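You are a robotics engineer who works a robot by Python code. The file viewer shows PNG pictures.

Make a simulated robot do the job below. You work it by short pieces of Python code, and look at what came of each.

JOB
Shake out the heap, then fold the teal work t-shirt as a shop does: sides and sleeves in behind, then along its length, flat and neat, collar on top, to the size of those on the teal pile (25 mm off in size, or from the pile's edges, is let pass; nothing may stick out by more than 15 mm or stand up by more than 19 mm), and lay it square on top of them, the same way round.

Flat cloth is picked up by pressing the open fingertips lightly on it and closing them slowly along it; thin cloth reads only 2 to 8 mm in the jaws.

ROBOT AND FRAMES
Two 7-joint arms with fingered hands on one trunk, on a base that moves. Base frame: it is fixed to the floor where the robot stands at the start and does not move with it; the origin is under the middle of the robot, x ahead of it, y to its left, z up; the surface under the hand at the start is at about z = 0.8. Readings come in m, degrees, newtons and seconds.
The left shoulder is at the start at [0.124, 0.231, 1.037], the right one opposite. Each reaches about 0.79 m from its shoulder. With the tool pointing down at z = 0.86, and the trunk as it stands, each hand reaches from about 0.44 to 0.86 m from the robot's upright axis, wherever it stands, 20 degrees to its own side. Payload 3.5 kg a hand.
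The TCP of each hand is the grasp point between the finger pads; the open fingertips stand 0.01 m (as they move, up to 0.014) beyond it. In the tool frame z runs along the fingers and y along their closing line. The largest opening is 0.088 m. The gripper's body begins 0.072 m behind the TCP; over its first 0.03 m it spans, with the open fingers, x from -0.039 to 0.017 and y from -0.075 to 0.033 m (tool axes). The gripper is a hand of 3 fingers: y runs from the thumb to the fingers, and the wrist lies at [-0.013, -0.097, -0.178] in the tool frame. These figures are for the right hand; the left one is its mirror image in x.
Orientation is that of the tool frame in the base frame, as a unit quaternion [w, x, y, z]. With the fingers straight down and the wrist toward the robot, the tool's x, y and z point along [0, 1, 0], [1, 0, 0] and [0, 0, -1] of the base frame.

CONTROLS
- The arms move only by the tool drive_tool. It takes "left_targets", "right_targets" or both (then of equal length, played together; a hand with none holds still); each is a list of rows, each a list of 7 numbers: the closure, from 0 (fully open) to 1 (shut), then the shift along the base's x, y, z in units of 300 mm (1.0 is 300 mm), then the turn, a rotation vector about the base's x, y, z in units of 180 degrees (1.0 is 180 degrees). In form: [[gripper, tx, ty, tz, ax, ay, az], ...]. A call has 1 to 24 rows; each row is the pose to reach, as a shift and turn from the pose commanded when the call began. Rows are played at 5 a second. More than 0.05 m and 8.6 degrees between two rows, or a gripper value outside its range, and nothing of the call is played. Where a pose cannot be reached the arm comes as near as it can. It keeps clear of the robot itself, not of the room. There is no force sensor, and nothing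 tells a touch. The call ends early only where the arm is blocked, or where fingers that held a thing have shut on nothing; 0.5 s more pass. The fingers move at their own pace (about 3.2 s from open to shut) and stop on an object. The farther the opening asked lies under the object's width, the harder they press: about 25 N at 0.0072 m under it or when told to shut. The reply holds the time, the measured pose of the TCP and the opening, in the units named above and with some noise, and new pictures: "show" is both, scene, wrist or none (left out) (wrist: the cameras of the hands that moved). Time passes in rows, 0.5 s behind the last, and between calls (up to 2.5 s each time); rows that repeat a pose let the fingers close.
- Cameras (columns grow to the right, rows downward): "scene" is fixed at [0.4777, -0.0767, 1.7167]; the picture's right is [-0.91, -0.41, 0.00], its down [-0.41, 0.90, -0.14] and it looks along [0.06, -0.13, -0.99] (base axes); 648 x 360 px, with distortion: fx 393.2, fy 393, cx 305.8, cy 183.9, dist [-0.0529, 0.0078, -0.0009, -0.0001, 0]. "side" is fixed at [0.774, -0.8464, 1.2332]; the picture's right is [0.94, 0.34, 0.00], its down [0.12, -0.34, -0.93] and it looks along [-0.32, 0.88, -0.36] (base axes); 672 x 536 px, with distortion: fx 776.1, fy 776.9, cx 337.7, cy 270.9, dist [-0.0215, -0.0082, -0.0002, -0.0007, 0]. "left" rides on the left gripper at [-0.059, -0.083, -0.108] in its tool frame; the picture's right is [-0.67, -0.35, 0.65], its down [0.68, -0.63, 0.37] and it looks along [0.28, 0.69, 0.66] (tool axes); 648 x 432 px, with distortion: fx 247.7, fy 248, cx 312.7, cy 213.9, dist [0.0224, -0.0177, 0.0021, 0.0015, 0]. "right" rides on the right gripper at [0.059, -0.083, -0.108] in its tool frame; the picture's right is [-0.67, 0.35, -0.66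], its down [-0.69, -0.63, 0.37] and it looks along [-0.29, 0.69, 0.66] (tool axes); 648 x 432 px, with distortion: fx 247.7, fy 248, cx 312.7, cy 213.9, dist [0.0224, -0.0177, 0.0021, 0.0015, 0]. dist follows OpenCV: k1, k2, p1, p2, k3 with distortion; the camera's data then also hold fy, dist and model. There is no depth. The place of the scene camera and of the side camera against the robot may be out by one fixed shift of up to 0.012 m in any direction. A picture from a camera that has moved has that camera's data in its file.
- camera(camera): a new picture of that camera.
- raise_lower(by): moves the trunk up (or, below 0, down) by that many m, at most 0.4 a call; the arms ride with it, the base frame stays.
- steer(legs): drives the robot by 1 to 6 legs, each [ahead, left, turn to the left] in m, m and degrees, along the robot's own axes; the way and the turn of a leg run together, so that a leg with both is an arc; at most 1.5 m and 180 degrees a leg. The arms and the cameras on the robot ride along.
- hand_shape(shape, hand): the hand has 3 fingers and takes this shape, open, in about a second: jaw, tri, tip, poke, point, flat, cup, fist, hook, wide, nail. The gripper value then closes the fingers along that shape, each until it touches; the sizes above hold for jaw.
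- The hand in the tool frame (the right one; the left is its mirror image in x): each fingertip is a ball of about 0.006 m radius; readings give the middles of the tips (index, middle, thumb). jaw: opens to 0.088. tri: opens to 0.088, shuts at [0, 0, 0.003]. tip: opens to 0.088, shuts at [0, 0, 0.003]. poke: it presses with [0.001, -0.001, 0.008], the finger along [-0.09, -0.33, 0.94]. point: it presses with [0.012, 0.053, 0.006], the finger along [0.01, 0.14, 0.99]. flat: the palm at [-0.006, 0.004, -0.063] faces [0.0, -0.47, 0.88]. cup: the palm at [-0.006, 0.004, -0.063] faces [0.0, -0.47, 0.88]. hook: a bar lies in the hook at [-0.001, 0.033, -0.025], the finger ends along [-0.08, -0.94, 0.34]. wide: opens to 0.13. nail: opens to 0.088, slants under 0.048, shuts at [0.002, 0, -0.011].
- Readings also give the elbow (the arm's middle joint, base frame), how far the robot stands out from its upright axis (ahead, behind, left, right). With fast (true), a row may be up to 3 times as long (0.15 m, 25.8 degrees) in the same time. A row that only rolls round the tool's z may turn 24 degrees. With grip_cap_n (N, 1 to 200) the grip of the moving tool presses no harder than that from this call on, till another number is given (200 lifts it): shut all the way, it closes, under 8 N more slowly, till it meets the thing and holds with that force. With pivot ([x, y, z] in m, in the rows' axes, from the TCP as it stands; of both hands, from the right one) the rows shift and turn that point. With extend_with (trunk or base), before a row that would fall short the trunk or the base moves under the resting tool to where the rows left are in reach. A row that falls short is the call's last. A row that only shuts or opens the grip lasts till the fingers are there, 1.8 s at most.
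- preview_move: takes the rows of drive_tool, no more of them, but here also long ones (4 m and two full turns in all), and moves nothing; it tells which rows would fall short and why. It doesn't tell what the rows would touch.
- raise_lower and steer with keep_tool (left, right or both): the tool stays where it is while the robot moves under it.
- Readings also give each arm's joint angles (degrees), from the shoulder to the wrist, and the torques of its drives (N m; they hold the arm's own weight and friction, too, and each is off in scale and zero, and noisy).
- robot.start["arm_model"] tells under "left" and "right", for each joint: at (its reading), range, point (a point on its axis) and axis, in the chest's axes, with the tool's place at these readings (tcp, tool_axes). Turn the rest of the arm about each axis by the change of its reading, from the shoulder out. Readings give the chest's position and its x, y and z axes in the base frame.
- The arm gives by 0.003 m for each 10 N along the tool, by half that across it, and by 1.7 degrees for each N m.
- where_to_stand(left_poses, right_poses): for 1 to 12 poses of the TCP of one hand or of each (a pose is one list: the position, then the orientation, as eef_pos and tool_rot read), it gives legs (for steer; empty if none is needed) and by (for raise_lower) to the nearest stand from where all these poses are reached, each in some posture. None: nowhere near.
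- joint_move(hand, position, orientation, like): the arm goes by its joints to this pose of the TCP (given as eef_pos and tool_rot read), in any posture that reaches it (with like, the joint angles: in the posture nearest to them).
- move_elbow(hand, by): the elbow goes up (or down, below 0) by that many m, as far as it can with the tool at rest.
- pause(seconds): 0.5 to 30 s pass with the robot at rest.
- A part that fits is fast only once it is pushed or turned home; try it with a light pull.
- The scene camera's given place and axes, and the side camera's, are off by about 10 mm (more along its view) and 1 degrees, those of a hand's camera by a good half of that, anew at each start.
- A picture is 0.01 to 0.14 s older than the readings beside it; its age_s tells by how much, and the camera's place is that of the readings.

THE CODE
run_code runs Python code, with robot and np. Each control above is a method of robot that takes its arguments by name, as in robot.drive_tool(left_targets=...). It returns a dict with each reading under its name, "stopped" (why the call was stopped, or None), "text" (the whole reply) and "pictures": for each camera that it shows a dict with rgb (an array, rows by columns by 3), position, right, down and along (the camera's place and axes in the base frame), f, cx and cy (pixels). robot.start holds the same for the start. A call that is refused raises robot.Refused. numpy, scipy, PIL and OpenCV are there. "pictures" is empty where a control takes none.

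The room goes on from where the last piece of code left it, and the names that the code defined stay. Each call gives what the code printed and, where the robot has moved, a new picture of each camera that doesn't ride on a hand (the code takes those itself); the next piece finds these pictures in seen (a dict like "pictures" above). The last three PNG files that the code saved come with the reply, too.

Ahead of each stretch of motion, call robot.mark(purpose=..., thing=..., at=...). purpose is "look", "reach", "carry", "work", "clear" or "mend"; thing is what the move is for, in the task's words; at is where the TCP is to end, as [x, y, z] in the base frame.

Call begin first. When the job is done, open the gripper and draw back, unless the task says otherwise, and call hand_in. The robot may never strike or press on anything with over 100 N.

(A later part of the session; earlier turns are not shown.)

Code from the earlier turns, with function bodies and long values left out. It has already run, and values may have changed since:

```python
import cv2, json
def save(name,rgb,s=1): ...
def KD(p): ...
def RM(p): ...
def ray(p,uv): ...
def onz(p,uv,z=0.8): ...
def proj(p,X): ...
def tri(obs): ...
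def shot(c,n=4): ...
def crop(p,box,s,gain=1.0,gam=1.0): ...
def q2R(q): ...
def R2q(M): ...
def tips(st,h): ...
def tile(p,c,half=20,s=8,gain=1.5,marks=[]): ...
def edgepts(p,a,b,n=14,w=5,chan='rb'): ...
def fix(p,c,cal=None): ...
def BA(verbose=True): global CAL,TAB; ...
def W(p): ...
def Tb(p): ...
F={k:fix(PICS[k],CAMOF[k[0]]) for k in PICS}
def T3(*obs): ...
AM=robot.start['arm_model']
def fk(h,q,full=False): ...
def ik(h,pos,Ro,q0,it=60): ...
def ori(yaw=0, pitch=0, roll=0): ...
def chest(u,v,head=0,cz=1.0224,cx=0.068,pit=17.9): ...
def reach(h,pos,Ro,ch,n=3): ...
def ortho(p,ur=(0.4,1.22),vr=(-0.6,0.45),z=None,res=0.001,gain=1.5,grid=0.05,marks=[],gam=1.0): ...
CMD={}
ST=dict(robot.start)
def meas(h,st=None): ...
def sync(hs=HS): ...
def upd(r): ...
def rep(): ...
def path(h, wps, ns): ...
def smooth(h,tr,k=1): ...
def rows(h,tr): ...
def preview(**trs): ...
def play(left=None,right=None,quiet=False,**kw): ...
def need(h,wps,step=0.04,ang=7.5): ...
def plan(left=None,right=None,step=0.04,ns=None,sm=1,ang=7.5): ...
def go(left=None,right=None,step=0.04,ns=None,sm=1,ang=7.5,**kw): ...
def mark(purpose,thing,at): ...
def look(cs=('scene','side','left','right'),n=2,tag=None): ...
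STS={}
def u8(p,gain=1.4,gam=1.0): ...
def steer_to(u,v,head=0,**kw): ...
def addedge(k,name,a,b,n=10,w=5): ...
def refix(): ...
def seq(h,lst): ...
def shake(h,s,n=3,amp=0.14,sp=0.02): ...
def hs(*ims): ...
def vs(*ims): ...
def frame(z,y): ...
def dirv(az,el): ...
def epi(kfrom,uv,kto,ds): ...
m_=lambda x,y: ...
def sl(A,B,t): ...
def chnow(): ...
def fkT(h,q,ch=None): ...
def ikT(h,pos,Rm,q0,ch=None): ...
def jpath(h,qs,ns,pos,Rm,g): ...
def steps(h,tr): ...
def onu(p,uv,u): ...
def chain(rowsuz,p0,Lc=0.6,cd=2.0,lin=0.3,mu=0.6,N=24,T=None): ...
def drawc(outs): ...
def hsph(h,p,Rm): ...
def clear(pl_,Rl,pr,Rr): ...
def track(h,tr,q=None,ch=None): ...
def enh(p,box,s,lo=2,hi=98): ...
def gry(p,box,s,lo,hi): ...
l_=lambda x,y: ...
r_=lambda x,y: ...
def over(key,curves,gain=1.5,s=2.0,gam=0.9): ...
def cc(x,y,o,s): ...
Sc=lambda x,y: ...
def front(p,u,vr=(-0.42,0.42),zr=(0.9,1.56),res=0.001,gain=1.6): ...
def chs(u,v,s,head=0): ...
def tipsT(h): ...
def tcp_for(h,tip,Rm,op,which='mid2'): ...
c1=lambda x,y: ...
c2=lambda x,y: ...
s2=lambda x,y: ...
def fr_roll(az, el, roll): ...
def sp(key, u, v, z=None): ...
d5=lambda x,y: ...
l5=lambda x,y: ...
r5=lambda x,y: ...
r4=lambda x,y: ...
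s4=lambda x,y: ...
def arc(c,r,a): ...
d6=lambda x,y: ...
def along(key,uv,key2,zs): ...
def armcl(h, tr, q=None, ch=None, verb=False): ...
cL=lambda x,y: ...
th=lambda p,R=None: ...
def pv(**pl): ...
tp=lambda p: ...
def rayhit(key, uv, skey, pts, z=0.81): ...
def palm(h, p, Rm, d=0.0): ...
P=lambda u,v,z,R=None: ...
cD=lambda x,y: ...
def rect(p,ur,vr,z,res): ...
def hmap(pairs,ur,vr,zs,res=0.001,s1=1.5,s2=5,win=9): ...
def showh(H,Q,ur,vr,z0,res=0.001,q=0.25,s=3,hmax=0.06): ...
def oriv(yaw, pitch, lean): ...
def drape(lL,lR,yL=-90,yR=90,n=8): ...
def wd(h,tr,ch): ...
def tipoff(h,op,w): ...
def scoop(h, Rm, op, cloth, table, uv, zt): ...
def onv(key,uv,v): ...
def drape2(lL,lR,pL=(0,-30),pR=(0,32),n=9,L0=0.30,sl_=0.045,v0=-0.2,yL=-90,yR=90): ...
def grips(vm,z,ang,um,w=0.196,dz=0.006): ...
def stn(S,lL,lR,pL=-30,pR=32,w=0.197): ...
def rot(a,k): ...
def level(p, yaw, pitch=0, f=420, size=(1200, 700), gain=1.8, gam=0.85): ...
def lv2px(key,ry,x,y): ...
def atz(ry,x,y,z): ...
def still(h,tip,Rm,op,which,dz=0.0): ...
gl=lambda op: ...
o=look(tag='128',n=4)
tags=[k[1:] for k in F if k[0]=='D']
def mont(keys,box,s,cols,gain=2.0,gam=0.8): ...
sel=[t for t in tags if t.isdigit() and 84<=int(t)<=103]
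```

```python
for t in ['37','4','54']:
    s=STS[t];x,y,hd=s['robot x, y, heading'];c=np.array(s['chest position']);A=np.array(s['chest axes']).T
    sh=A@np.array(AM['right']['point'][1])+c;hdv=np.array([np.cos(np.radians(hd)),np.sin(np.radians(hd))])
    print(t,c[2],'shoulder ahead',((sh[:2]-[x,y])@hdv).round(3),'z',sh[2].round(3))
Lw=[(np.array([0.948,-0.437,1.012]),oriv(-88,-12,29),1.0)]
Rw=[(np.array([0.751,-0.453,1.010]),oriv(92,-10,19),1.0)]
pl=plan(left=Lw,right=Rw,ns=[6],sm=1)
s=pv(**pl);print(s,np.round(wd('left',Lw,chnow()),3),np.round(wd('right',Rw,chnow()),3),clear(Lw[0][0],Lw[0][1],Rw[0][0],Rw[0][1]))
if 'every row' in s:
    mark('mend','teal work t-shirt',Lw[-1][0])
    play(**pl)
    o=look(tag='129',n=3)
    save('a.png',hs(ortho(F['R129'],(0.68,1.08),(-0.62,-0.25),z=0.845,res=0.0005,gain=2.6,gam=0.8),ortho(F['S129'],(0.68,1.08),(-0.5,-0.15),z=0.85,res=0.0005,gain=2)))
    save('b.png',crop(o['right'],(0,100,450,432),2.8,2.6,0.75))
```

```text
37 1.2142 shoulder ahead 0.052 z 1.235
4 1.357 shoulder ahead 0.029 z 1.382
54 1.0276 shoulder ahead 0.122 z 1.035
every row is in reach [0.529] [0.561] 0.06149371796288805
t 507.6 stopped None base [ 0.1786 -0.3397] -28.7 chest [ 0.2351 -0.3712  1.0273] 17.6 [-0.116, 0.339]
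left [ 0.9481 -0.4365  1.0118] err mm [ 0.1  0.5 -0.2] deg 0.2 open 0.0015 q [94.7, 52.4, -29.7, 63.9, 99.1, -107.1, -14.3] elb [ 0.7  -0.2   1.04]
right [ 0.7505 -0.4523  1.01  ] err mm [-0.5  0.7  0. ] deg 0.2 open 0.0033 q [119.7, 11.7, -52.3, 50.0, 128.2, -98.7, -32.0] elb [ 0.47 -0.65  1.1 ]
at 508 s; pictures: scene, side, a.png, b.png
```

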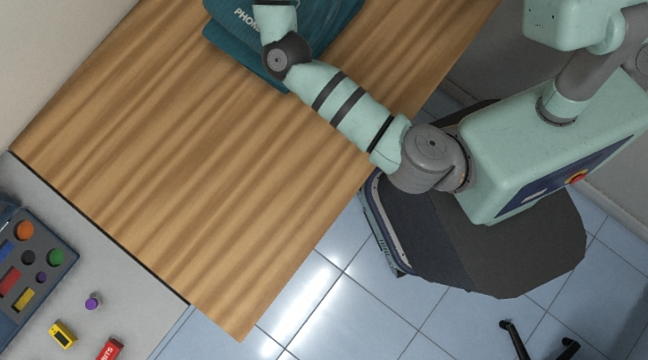

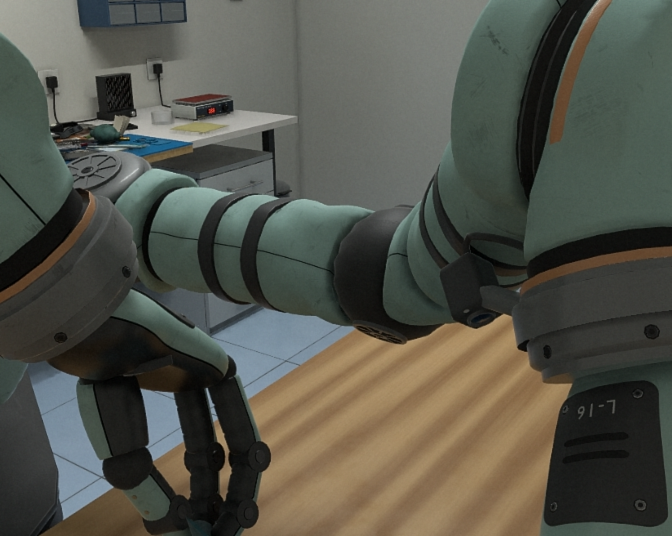

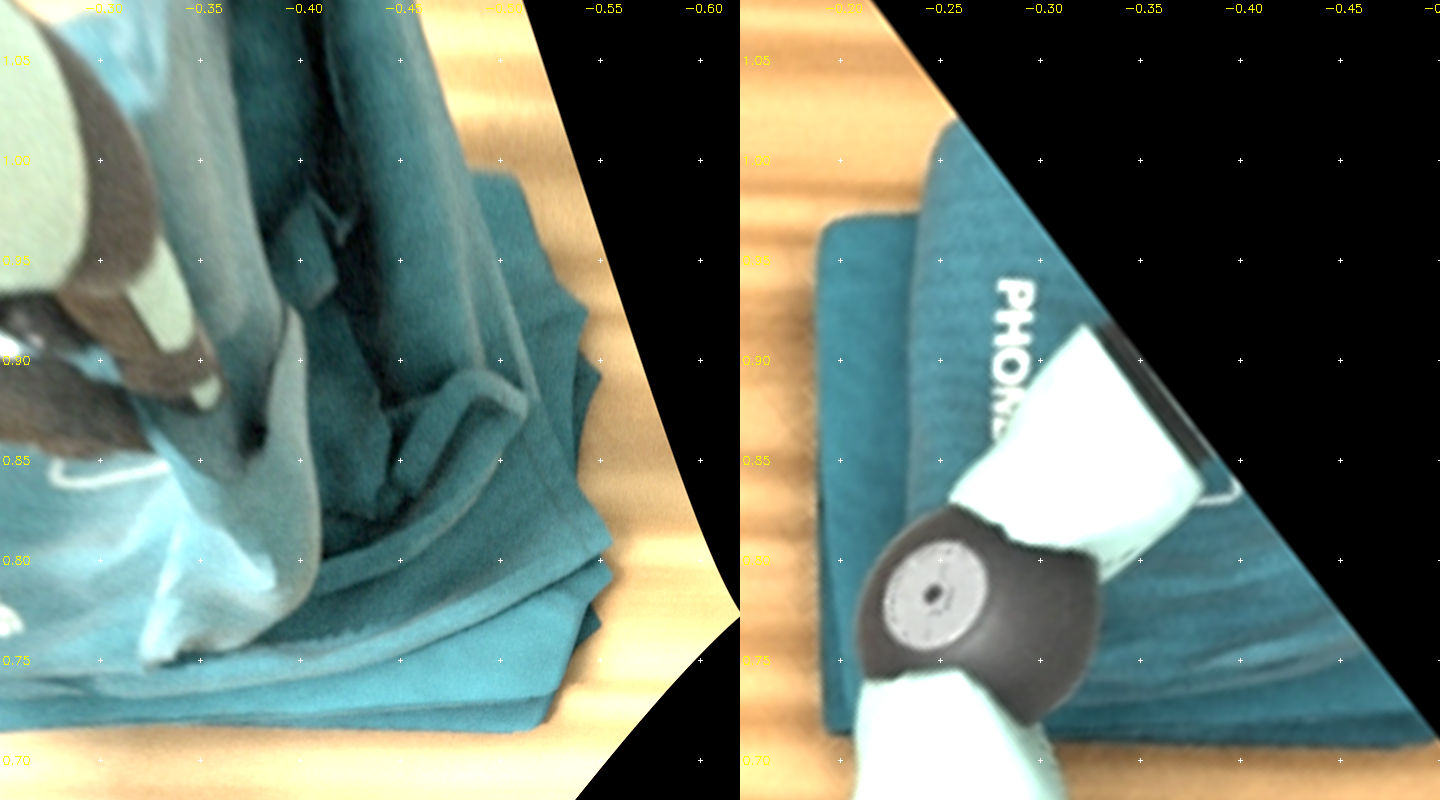

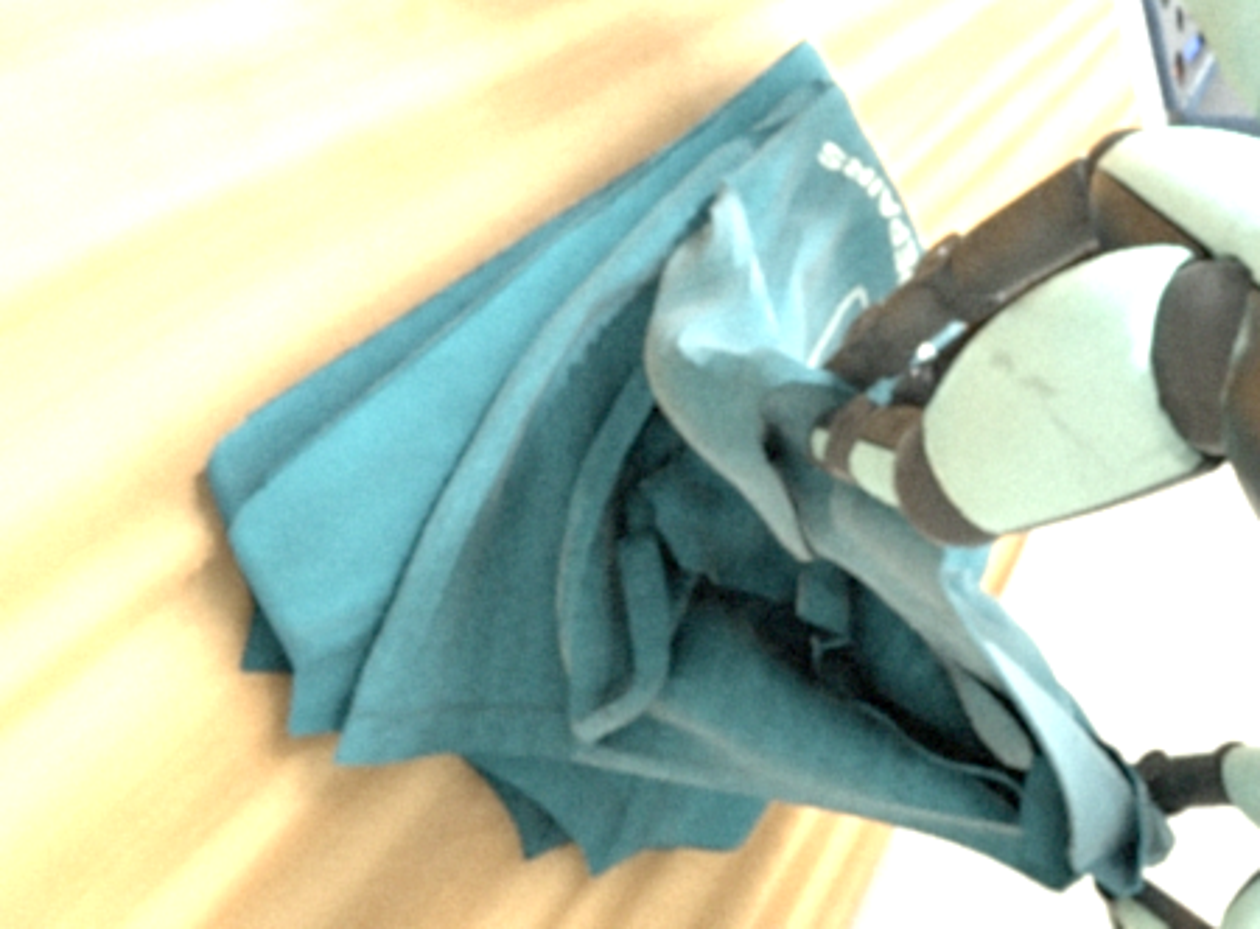

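```python
Lw=[(np.array([0.949,-0.466,0.972]),oriv(-88,-18,30),1.0),(np.array([0.951,-0.482,0.935]),oriv(-88,-22,31),1.0),(np.array([0.952,-0.488,0.915]),oriv(-88,-24,32),1.0)]
Rw=[(np.array([0.753,-0.472,0.96]),oriv(92,6,17),1.0),(np.array([0.757,-0.484,0.908]),oriv(92,20,14),1.0),(np.array([0.760,-0.487,0.868]),oriv(92,28,13),1.0)]
pl=plan(left=Lw,right=Rw,ns=[3,3,3],sm=1)
s=pv(**pl);print(s,np.round(wd('left',Lw,chnow()),3),np.round(wd('right',Rw,chnow()),3))
if 'every row' in s:
    mark('mend','teal work t-shirt',Rw[-1][0])
    play(**pl)
    o=look(tag='130',n=3)
    save('a.png',hs(ortho(F['R130'],(0.68,1.0),(-0.62,-0.35),z=0.84,res=0.0005,gain=2.4,gam=0.8),ortho(F['S130'],(0.68,1.08),(-0.5,-0.15),z=0.85,res=0.0005,gain=2)))
    im3,pj3,ry3=level(F['R130'],45,18,f=750,size=(1300,750),gain=2.4,gam=0.75);save('c.png',im3)
```

```text
every row is in reach [0.538 0.544 0.546] [0.548 0.556 0.567]
t 510.0 stopped None base [ 0.1786 -0.3397] -28.7 chest [ 0.2347 -0.3717  1.0274] 17.6 [-0.116, 0.339]
left [ 0.952  -0.4883  0.9157] err mm [-0.  -0.3  0.7] deg 0.2 open 0.0015 q [92.8, 41.4, -38.3, 57.4, 84.5, -100.5, -18.1] elb [ 0.69 -0.25  1.01]
right [ 0.7591 -0.4863  0.8682] err mm [-0.9  0.7  0.2] deg 0.1 open 0.0031 q [89.8, 10.9, -36.4, 45.8, 136.3, -89.0, -57.0] elb [ 0.45 -0.69  0.95]
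at 510 s; pictures: scene, side, a.png, c.png
```

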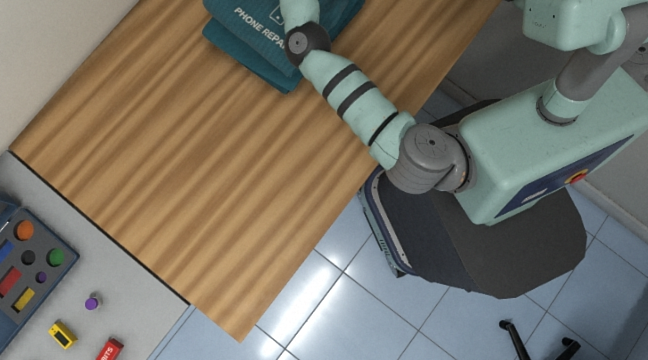

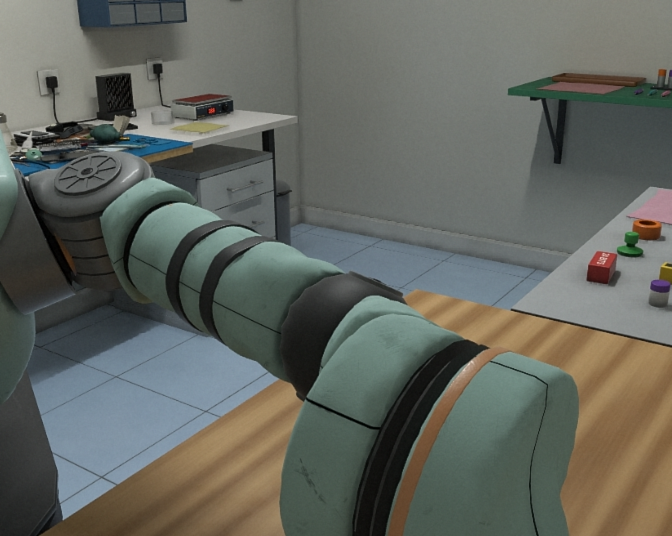

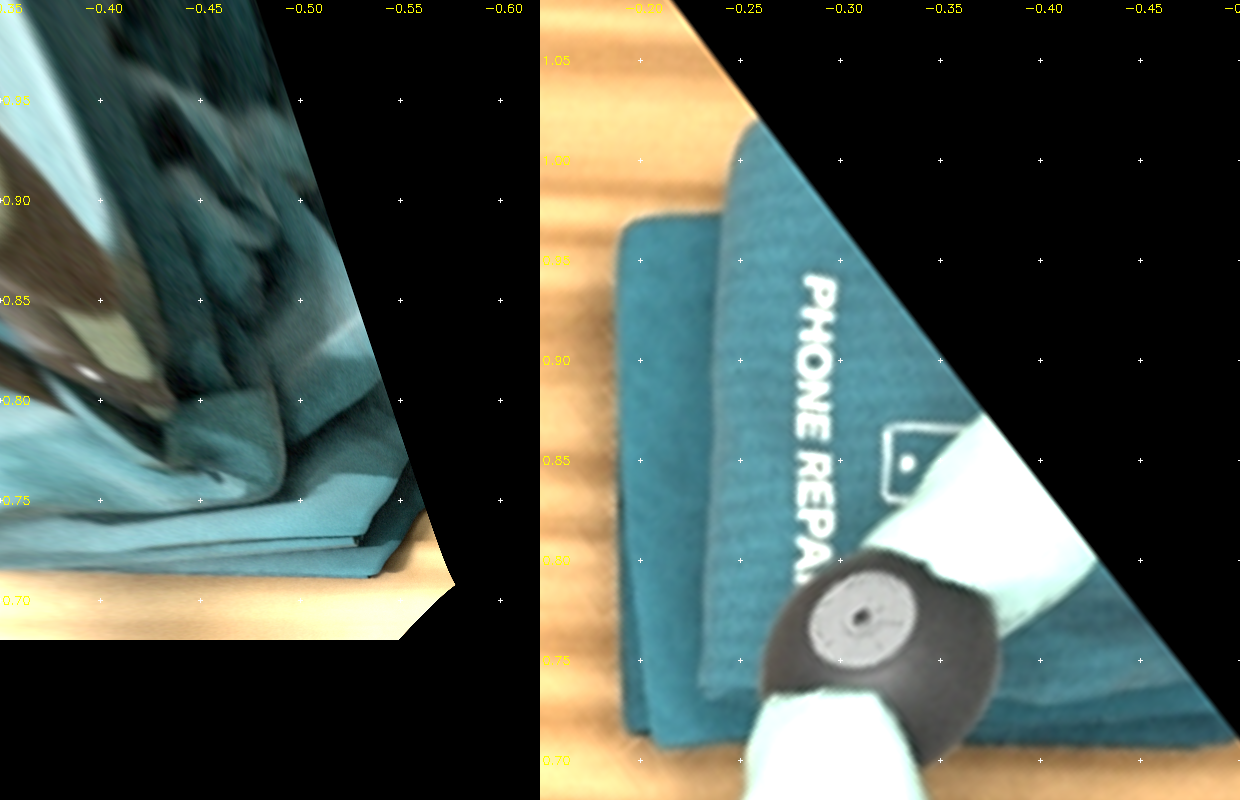

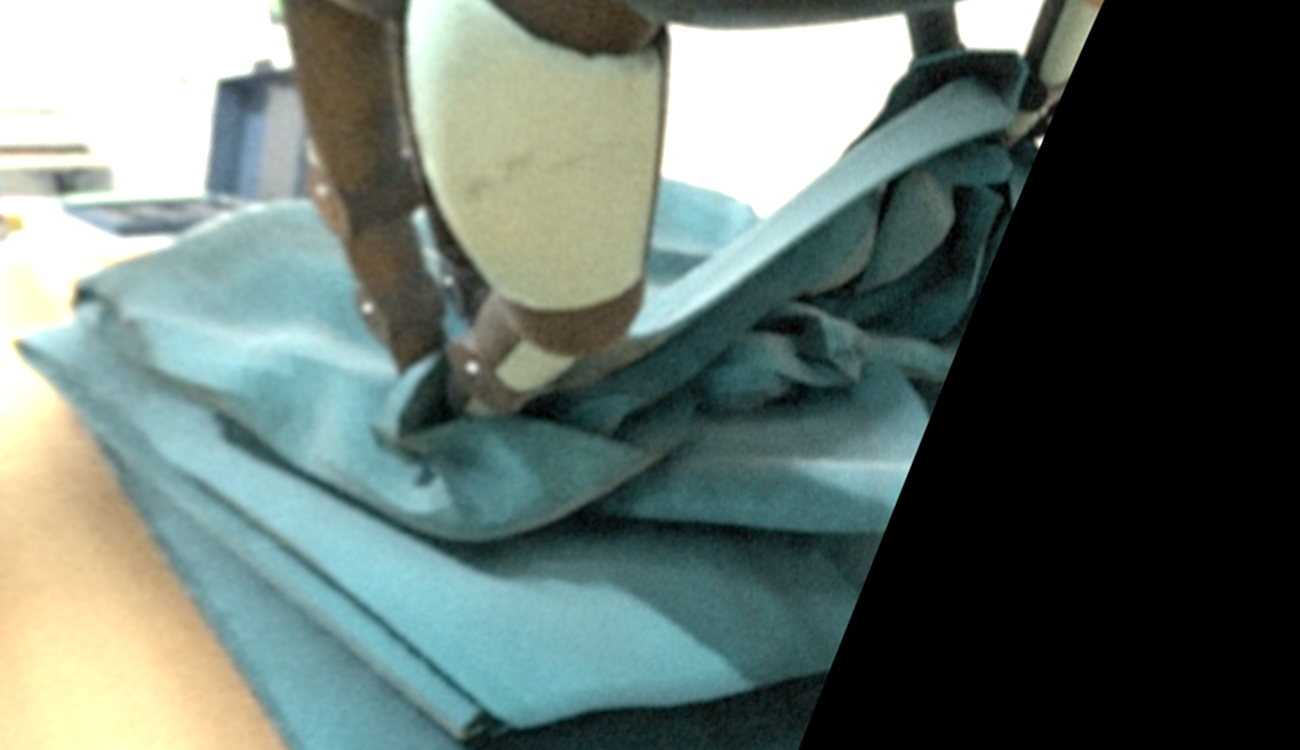

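```python
p0,R0c=CMD['right']
Rw=[(p0,R0c,gl(0.022)),(np.array([0.760,-0.522,0.874]),oriv(88,26,12),gl(0.024)),(np.array([0.785,-0.545,0.91]),ori(28,15,0),gl(0.045))]
pl=plan(right=Rw,ns=[1,3,9],sm=0)
s=pv(**pl);print(s,np.round(wd('right',pl['right'],chnow()),3),[round(clear(*CMD['left'],a[0],a[1]),3) for a in pl['right'][::3]])
armcl('right',pl['right'][::3],verb=True)
if 'every row' in s:
    mark('mend','teal work t-shirt',Rw[-1][0])
    play(**pl)
    o=look(tag='131',n=3)
    save('a.png',hs(ortho(F['R131'],(0.68,1.02),(-0.64,-0.38),z=0.84,res=0.0004,gain=2.2,gam=0.8)))
    save('b.png',crop(o['right'],(0,0,648,432),2,2.0,0.8))
```

```text
every row is in reach [0.567 0.565 0.563 0.561 0.549 0.538 0.528 0.518 0.51  0.503 0.497 0.494 0.492] [np.float64(0.071), np.float64(0.084), np.float64(0.072), np.float64(0.064), np.float64(0.062)]
[ 0.76  -0.487  0.868] elb [ 0.45 -0.69  0.95] wr [ 0.74 -0.66  0.98] 0.152 0.0003 [ 90.  10. -36.  43. 137. -90. -58.]
[ 0.76  -0.522  0.874] elb [ 0.45 -0.71  0.95] wr [ 0.73 -0.69  0.99] 0.154 0.0 [ 90.  15. -37.  47. 136. -90. -55.]
[ 0.768 -0.53   0.886] elb [ 0.43 -0.75  0.95] wr [ 0.7  -0.67  1.01] 0.151 0.0 [ 87.  22. -42.  64. 121. -70. -35.]
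[ 0.777 -0.537  0.898] elb [ 0.42 -0.77  0.97] wr [ 0.68 -0.65  1.03] 0.177 0.0001 [ 91.  28. -51.  74. 103. -57.  -6.]
[ 0.785 -0.545  0.91 ] elb [ 0.43 -0.77  1.01] wr [ 0.67 -0.62  1.06] 0.212 0.0 [ 98.  31. -60.  78.  87. -58.  28.]
t 513.8 stopped None base [ 0.1786 -0.3397] -28.7 chest [ 0.2349 -0.3719  1.027 ] 17.6 [-0.116, 0.339]
left [ 0.9516 -0.4883  0.9153] err mm [-0.4 -0.3  0.3] deg 0.2 open 0.0015 q [93.4, 42.2, -40.3, 57.7, 85.8, -99.5, -17.8] elb [ 0.69 -0.25  1.01]
right [ 0.7843 -0.5442  0.9107] err mm [-0.7  0.8  0.7] deg 0.3 open 0.0436 q [99.0, 31.3, -60.7, 79.6, 86.6, -57.2, 30.1] elb [ 0.42 -0.77  1.01]
at 514 s; pictures: scene, side, a.png, b.png
```

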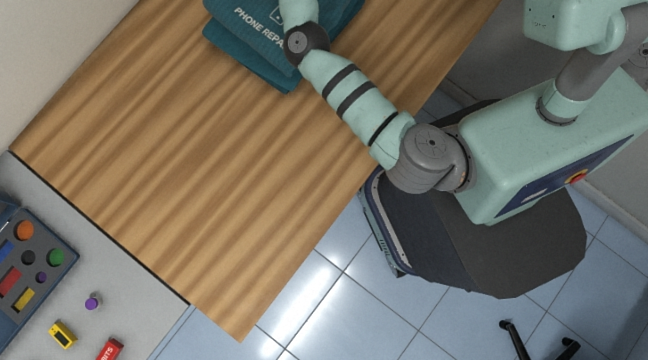

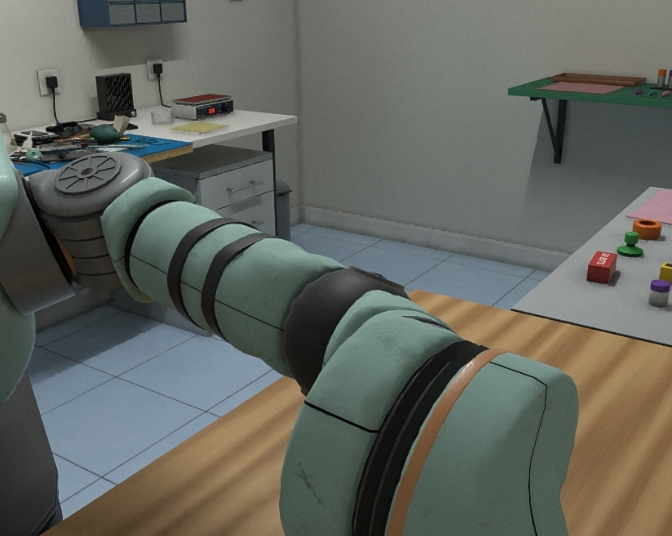

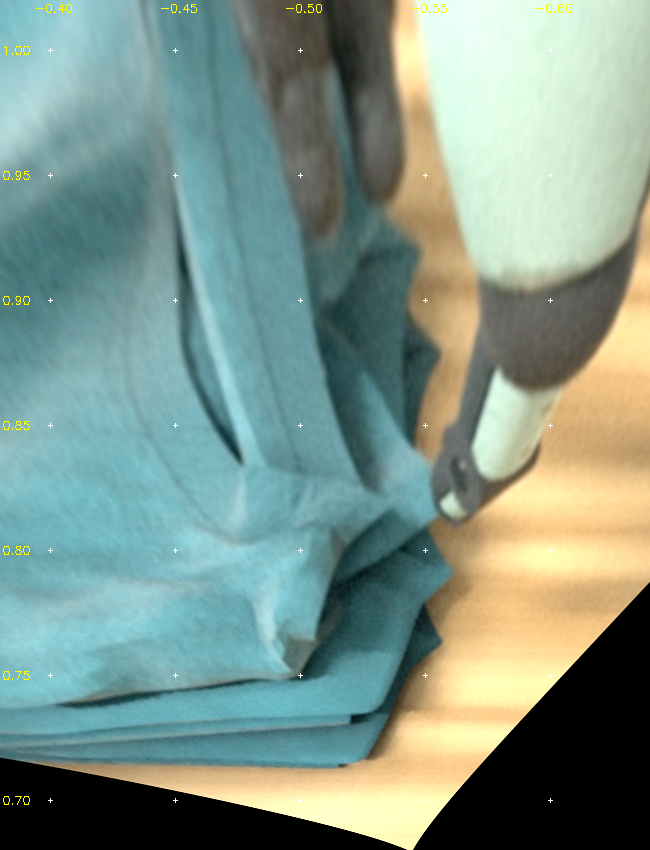

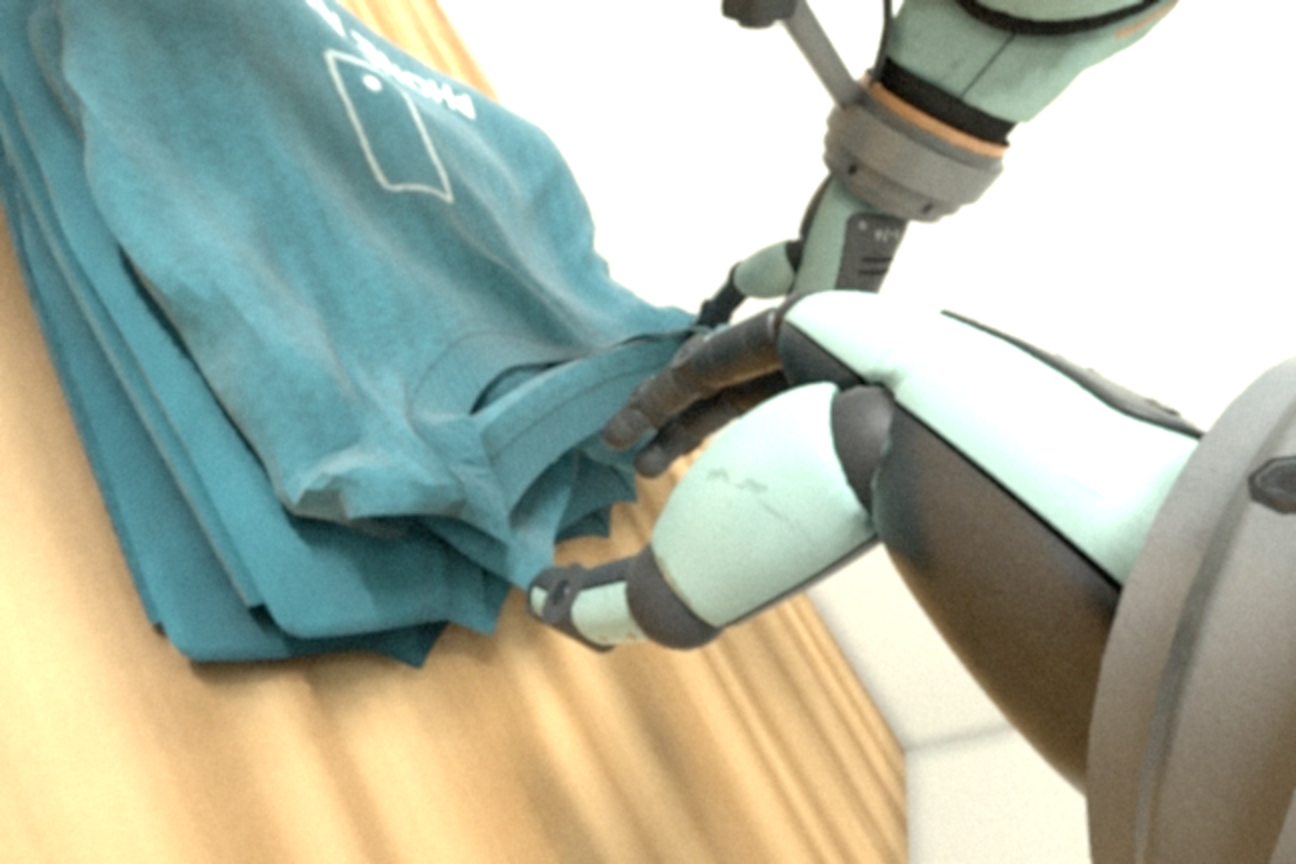

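```python
save('a.png',crop(F['R131'],(190,200,330,340),8,2.4,0.8))
save('b.png',crop(F['R129'],(60,240,260,420),6,2.6,0.75))
print('pile collar tip',T3(('R131',(245,316.5)),('R129',(104.3,362.5)),('R122',(223.3,396.7))))
print('pile sh notch',T3(('R131',(128,302.5)),('R128',(53.8,361.9)),lv2px('R130',ry3,484,716)))
print('pile far collar tip',T3(('R131',(318,250)),('R129',(213.5,412.5))))
for k in ['R129','R130','R131']: print(k,Tb(np.array(F[k]['position'])))
for z in (0.835,0.84,0.845,0.85):
    X=Tb(onz(F['R129'],np.array([(120.7,372.1)]),z)[0]);print(z,X.round(4),proj(F['R131'],W(X)).round(1))
```

```text
pile collar tip (array([ 0.8028, -0.5606,  0.8239]), [[-1.7, -1.4], [-1.4, 1.3], [0.6, 1.3]])
pile sh notch (array([ 0.7356, -0.5181,  0.8318]), [[-1.2, -0.7], [-0.6, 3.4], [0.2, -2.7]])
pile far collar tip (array([ 0.9511, -0.5468,  0.821 ]), [[-0.8, -0.8], [-0.6, 1.5]])
R129 [ 0.6713 -0.516   1.1045]
R130 [ 0.6908 -0.5984  0.9123]
R131 [ 0.671  -0.5472  0.9912]
0.835 [ 0.8152 -0.5571  0.835 ] [[260.6 298.7]]
0.84 [ 0.8125 -0.5564  0.84  ] [[262.  297.1]]
0.845 [ 0.8098 -0.5556  0.845 ] [[263.4 295.4]]
0.85 [ 0.8072 -0.5548  0.85  ] [[264.8 293.6]]
at 514 s; pictures: a.png, b.png
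```

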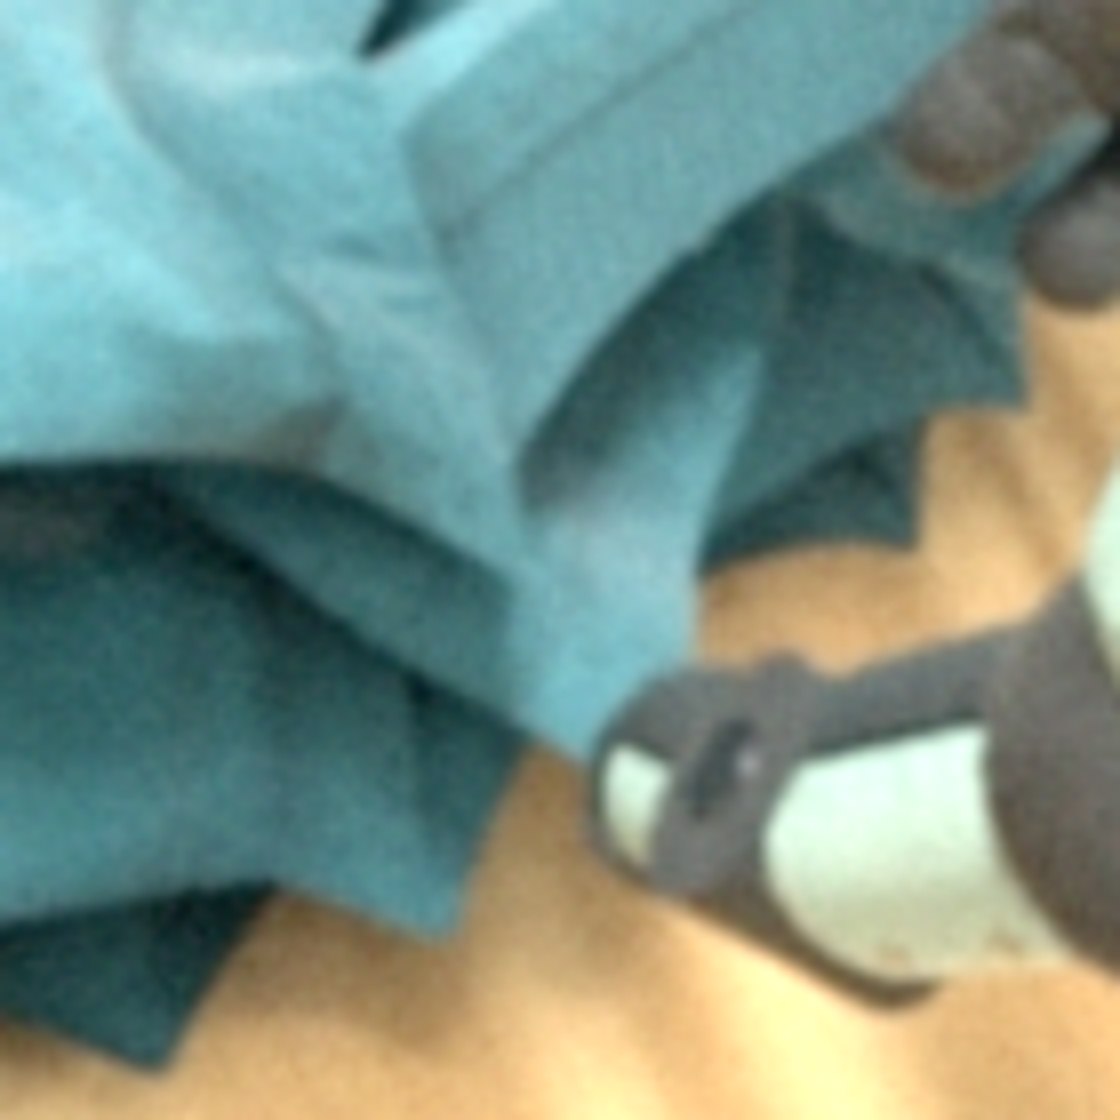

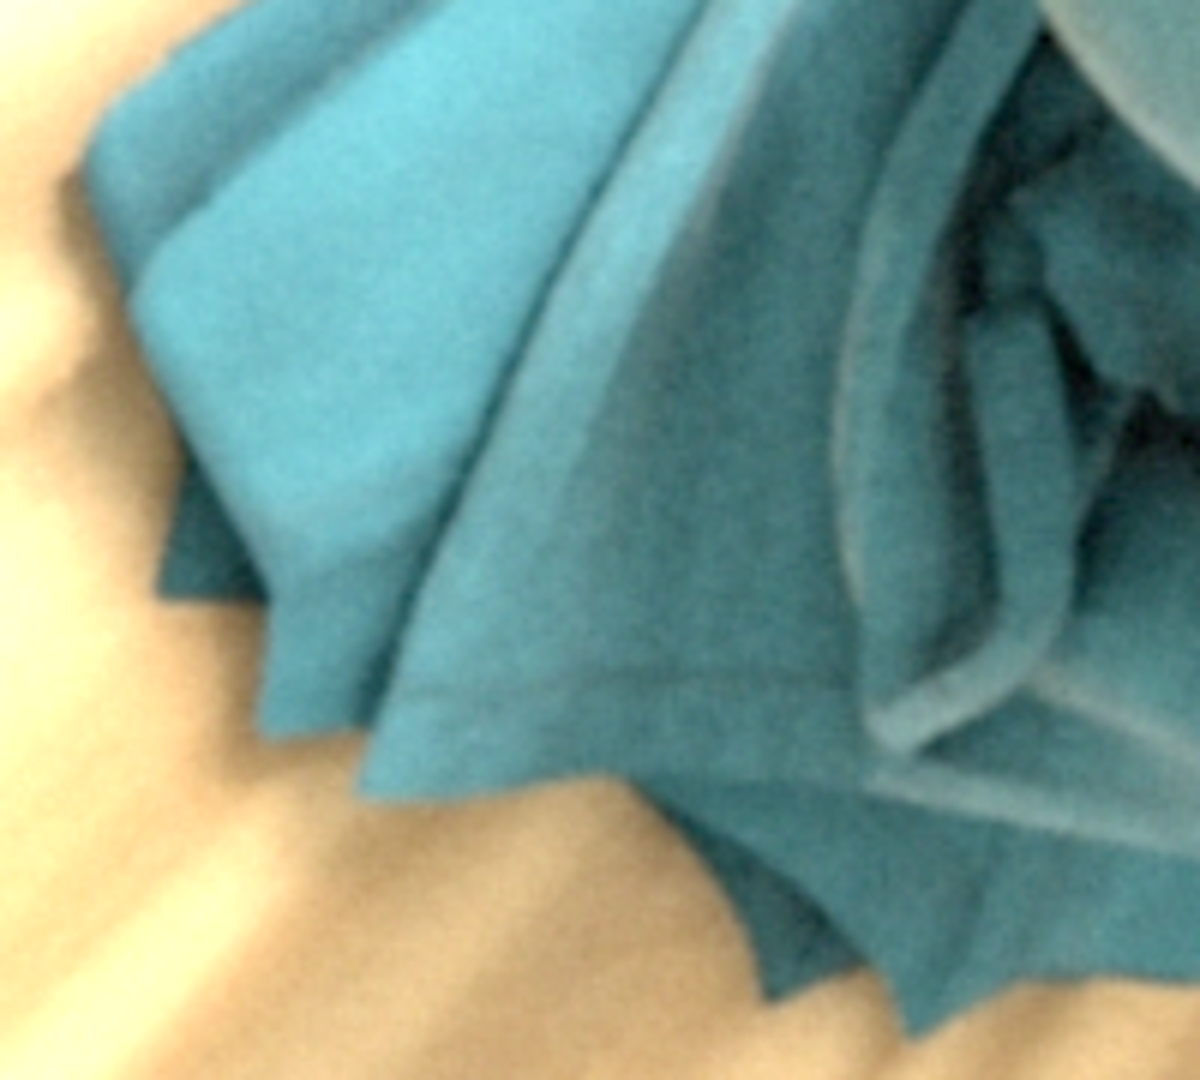

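```python
def edge3(keyA,ptsA,keyB,polyB,zs=np.arange(0.82,0.93,0.0005)):
    # for each pixel in A, the point on its ray that projects nearest to polyline polyB in B
    P=np.array(polyB,float);Q=np.vstack([P[i]+np.linspace(0,1,60)[:,None]*(P[i+1]-P[i]) for i in range(len(P)-1)])
    out=[]
    for uv in ptsA:
        X=np.array([onz(F[keyA],np.array([uv],float),z)[0] for z in zs]);q=proj(F[keyB],X)
        d=np.linalg.norm(q[:,None]-Q[None],axis=2).min(1);i=d.argmin();out.append((Tb(X[i]).round(4),round(d[i],1)))
    return out
A=[lv2px('R130',ry3,*p)[1] for p in [(620,512),(700,521),(790,528),(878,531)]]
B=np.array([(130,460),(160,480),(400,665),(585,760),(680,810)])/8+[190,200]
for r_ in edge3('R130',A,'R131',B): print(r_)
B2=np.array([(620,130),(470,490),(410,640),(360,797)])/6+[60,240]
for r_ in edge3('R130',A,'R129',B2): print('129',r_)
```

```text
(array([ 0.7706, -0.5111,  0.8485]), np.float64(12.5))
(array([ 0.785 , -0.5173,  0.8435]), np.float64(0.3))
(array([ 0.7917, -0.5326,  0.8455]), np.float64(0.3))
(array([ 0.7992, -0.5454,  0.847 ]), np.float64(0.3))
129 (array([ 0.7782, -0.5029,  0.8425]), np.float64(0.4))
129 (array([ 0.7857, -0.5167,  0.843 ]), np.float64(0.4))
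129 (array([ 0.7939, -0.5311,  0.844 ]), np.float64(0.1))
129 (array([ 0.8017, -0.5442,  0.8455]), np.float64(0.4))
at 514 s; pictures: none, as the robot has not moved
```

```python
RR=ori(50,42,0);d=np.array([np.cos(np.radians(50)),np.sin(np.radians(50)),0]);P=np.array([0.816,-0.538,0.8395])
sc=[(P-0.034*d,0.034),(P-0.016*d,0.024),(P-0.004*d+[0,0,0.001],0.003)]
WR=[(tcp_for('right',p,RR,op,'thumb'),RR,gl(op)) for p,op in sc]
pl=plan(right=[(WR[0][0]+[-0.004,-0.006,0.025],RR,gl(0.034)),WR[0]],ns=[6,3],sm=1)
s=pv(**pl);print(s,[a[0].round(3) for a in WR]);armcl('right',pl['right'][2::3],verb=True)
if 'every row' in s:
    mark('mend','teal work t-shirt',WR[0][0])
    play(**pl);print(tipsT('right'))
    o=look(tag='132',n=3)
    im3,pj3,ry3=level(F['R132'],25,8,f=1200,size=(1300,700),gain=2.2,gam=0.75);save('c.png',im3)
```

```text
every row is in reach [array([ 0.805, -0.551,  0.857]), array([ 0.814, -0.54 ,  0.854]), array([ 0.817, -0.537,  0.848])]
[ 0.793 -0.551  0.896] elb [ 0.41 -0.78  0.96] wr [ 0.67 -0.67  1.01] 0.166 0.0 [ 88.  31. -53.  75.  99. -43.  -5.]
[ 0.8   -0.556  0.881] elb [ 0.41 -0.75  0.9 ] wr [ 0.69 -0.71  0.95] 0.112 0.0001 [ 78.  22. -37.  63. 123. -50. -45.]
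[ 0.805 -0.551  0.857] elb [ 0.41 -0.74  0.89] wr [ 0.69 -0.71  0.92] 0.1 0.0 [ 77.  19. -36.  60. 123. -51. -49.]
t 516.2 stopped None base [ 0.1785 -0.3397] -28.8 chest [ 0.2336 -0.3723  1.0272] 17.6 [-0.116, 0.339]
left [ 0.9506 -0.4888  0.9159] err mm [-1.4 -0.8  0.9] deg 0.2 open 0.0015 q [93.4, 42.2, -40.4, 57.5, 85.7, -99.4, -17.9] elb [ 0.69 -0.25  1.01]
right [ 0.8025 -0.5523  0.859 ] err mm [-2.2 -0.9  2. ] deg 0.3 open 0.0345 q [76.5, 19.5, -35.3, 62.0, 120.4, -51.0, -46.2] elb [ 0.4  -0.74  0.89]
[[ 0.8104 -0.5348  0.8712]
 [ 0.8224 -0.5432  0.8724]
 [ 0.7936 -0.5631  0.8443]]
at 518 s; pictures: scene, side, c.png
```

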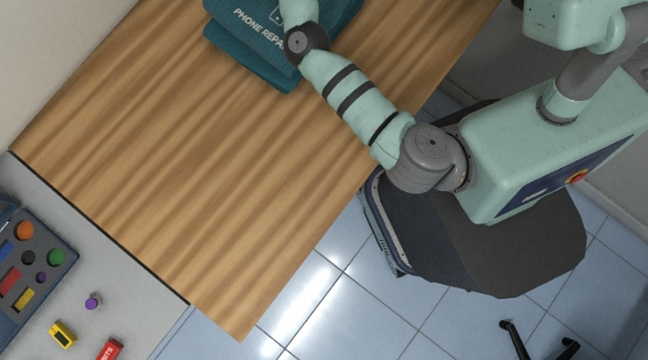

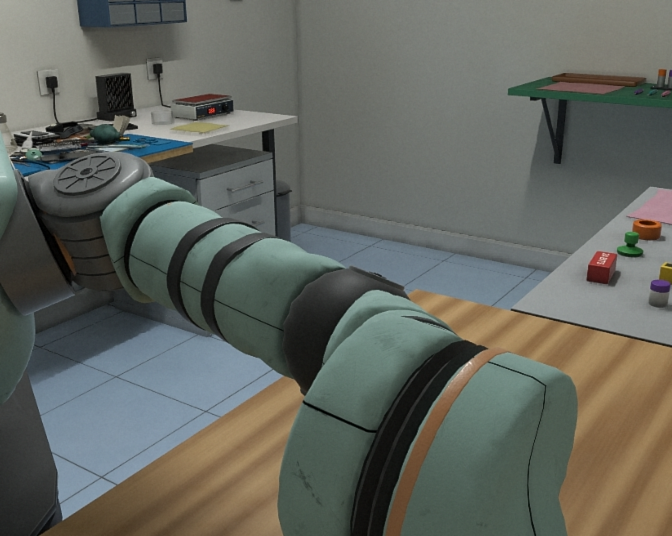

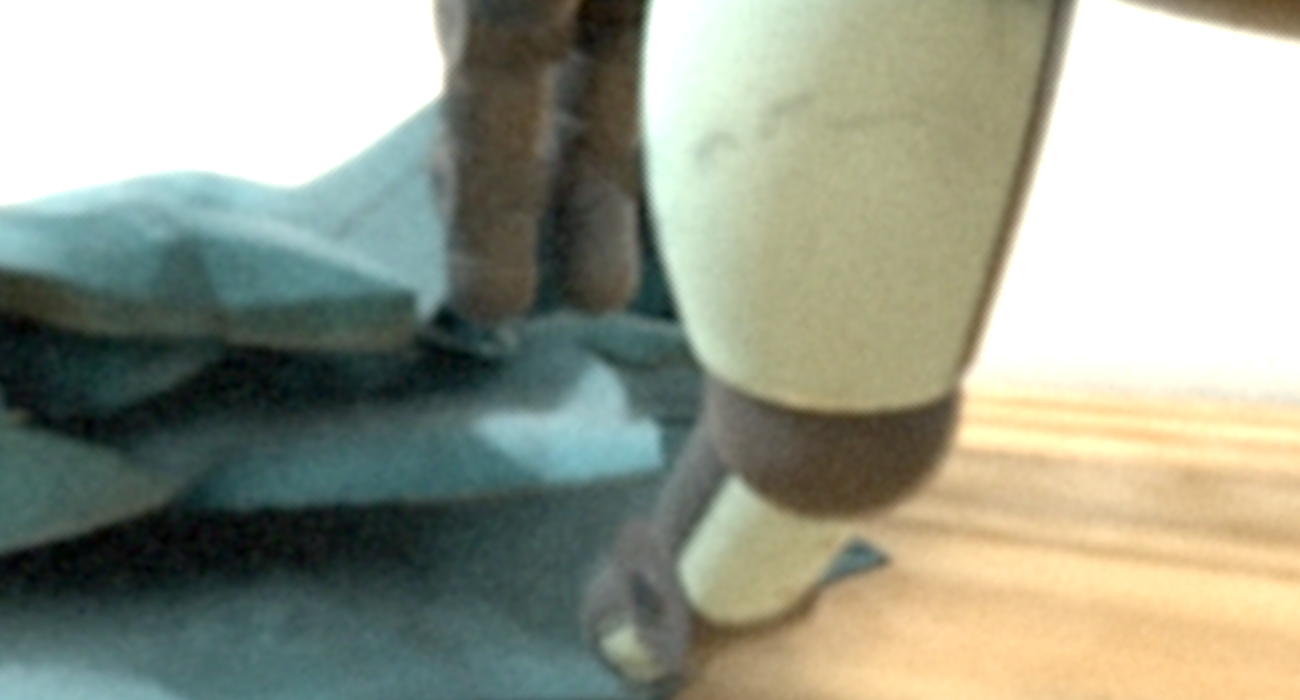

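```python
print(ST['right_fingertips'],ST['right_joint torques'],STS['131']['right_joint torques'])
RR=ori(28,8,0);tipR=np.array([0.7905,-0.5515,0.8450]);opR=0.031
R0_=tcp_for('right',tipR,RR,opR,'thumb')
pl=plan(right=[(R0_+[-0.002,-0.005,0.016],RR,gl(opR)),(R0_,RR,gl(opR))],ns=[6,3],sm=1)
s=pv(**pl);print(s,R0_,[(R0_+RR@np.array([x,0.006+opR/2,0.003])).round(4) for x in (0.005,-0.009)])
print([round((a[0]+a[1]@np.array([0,-0.007-0.017,0.002]))[2],4) for a in pl['right']])
if 'every row' in s:
    mark('mend','teal work t-shirt',R0_)
    play(**pl);print(tipsT('right'),ST['right_fingertips'],ST['right_joint torques'])
    o=look(tag='133',n=3)
    save('b.png',crop(o['right'],(150,130,400,380),4.5,2.2,0.8))
```

```text
[[0.0053, 0.0219, 0.0032], [-0.0093, 0.0237, 0.0032], [-0.0002, -0.0202, 0.0016]] [8.69, 2.03, 2.34, 3.93, -0.09, -0.27, 0.03] [10.41, 3.87, 8.57, 1.42, 0.0, 0.47, -0.02]
every row is in reach [ 0.8099 -0.5412  0.8501] [array([ 0.8267, -0.5266,  0.8501]), array([ 0.8333, -0.5389,  0.8501])]
[np.float64(0.8427), np.float64(0.8461), np.float64(0.8496), np.float64(0.8533), np.float64(0.857), np.float64(0.8591), np.float64(0.8555), np.float64(0.8501), np.float64(0.8448)]
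t 521.1 stopped None base [ 0.1786 -0.3397] -28.7 chest [ 0.2345 -0.3719  1.0273] 17.6 [-0.116, 0.339]
left [ 0.9513 -0.4883  0.9158] err mm [-0.7 -0.3  0.8] deg 0.2 open 0.0015 q [93.4, 42.2, -40.3, 57.7, 85.7, -99.5, -17.8] elb [ 0.69 -0.25  1.01]
right [ 0.8086 -0.5407  0.8506] err mm [-1.3  0.4  0.5] deg 0.1 open 0.0317 q [100.4, 22.8, -66.6, 63.6, 92.7, -56.1, 20.6] elb [ 0.45 -0.73  1.01]
[[ 0.8257 -0.5257  0.8505]
 [ 0.8328 -0.5387  0.8509]
 [ 0.7906 -0.552   0.8455]] [[0.0053, 0.0219, 0.0032], [-0.0095, 0.0221, 0.0029], [-0.0015, -0.0217, 0.0021]] [10.4, 3.15, 6.47, 1.04, 0.15, 0.41, 0.02]
at 521 s; pictures: scene, side, b.png
```

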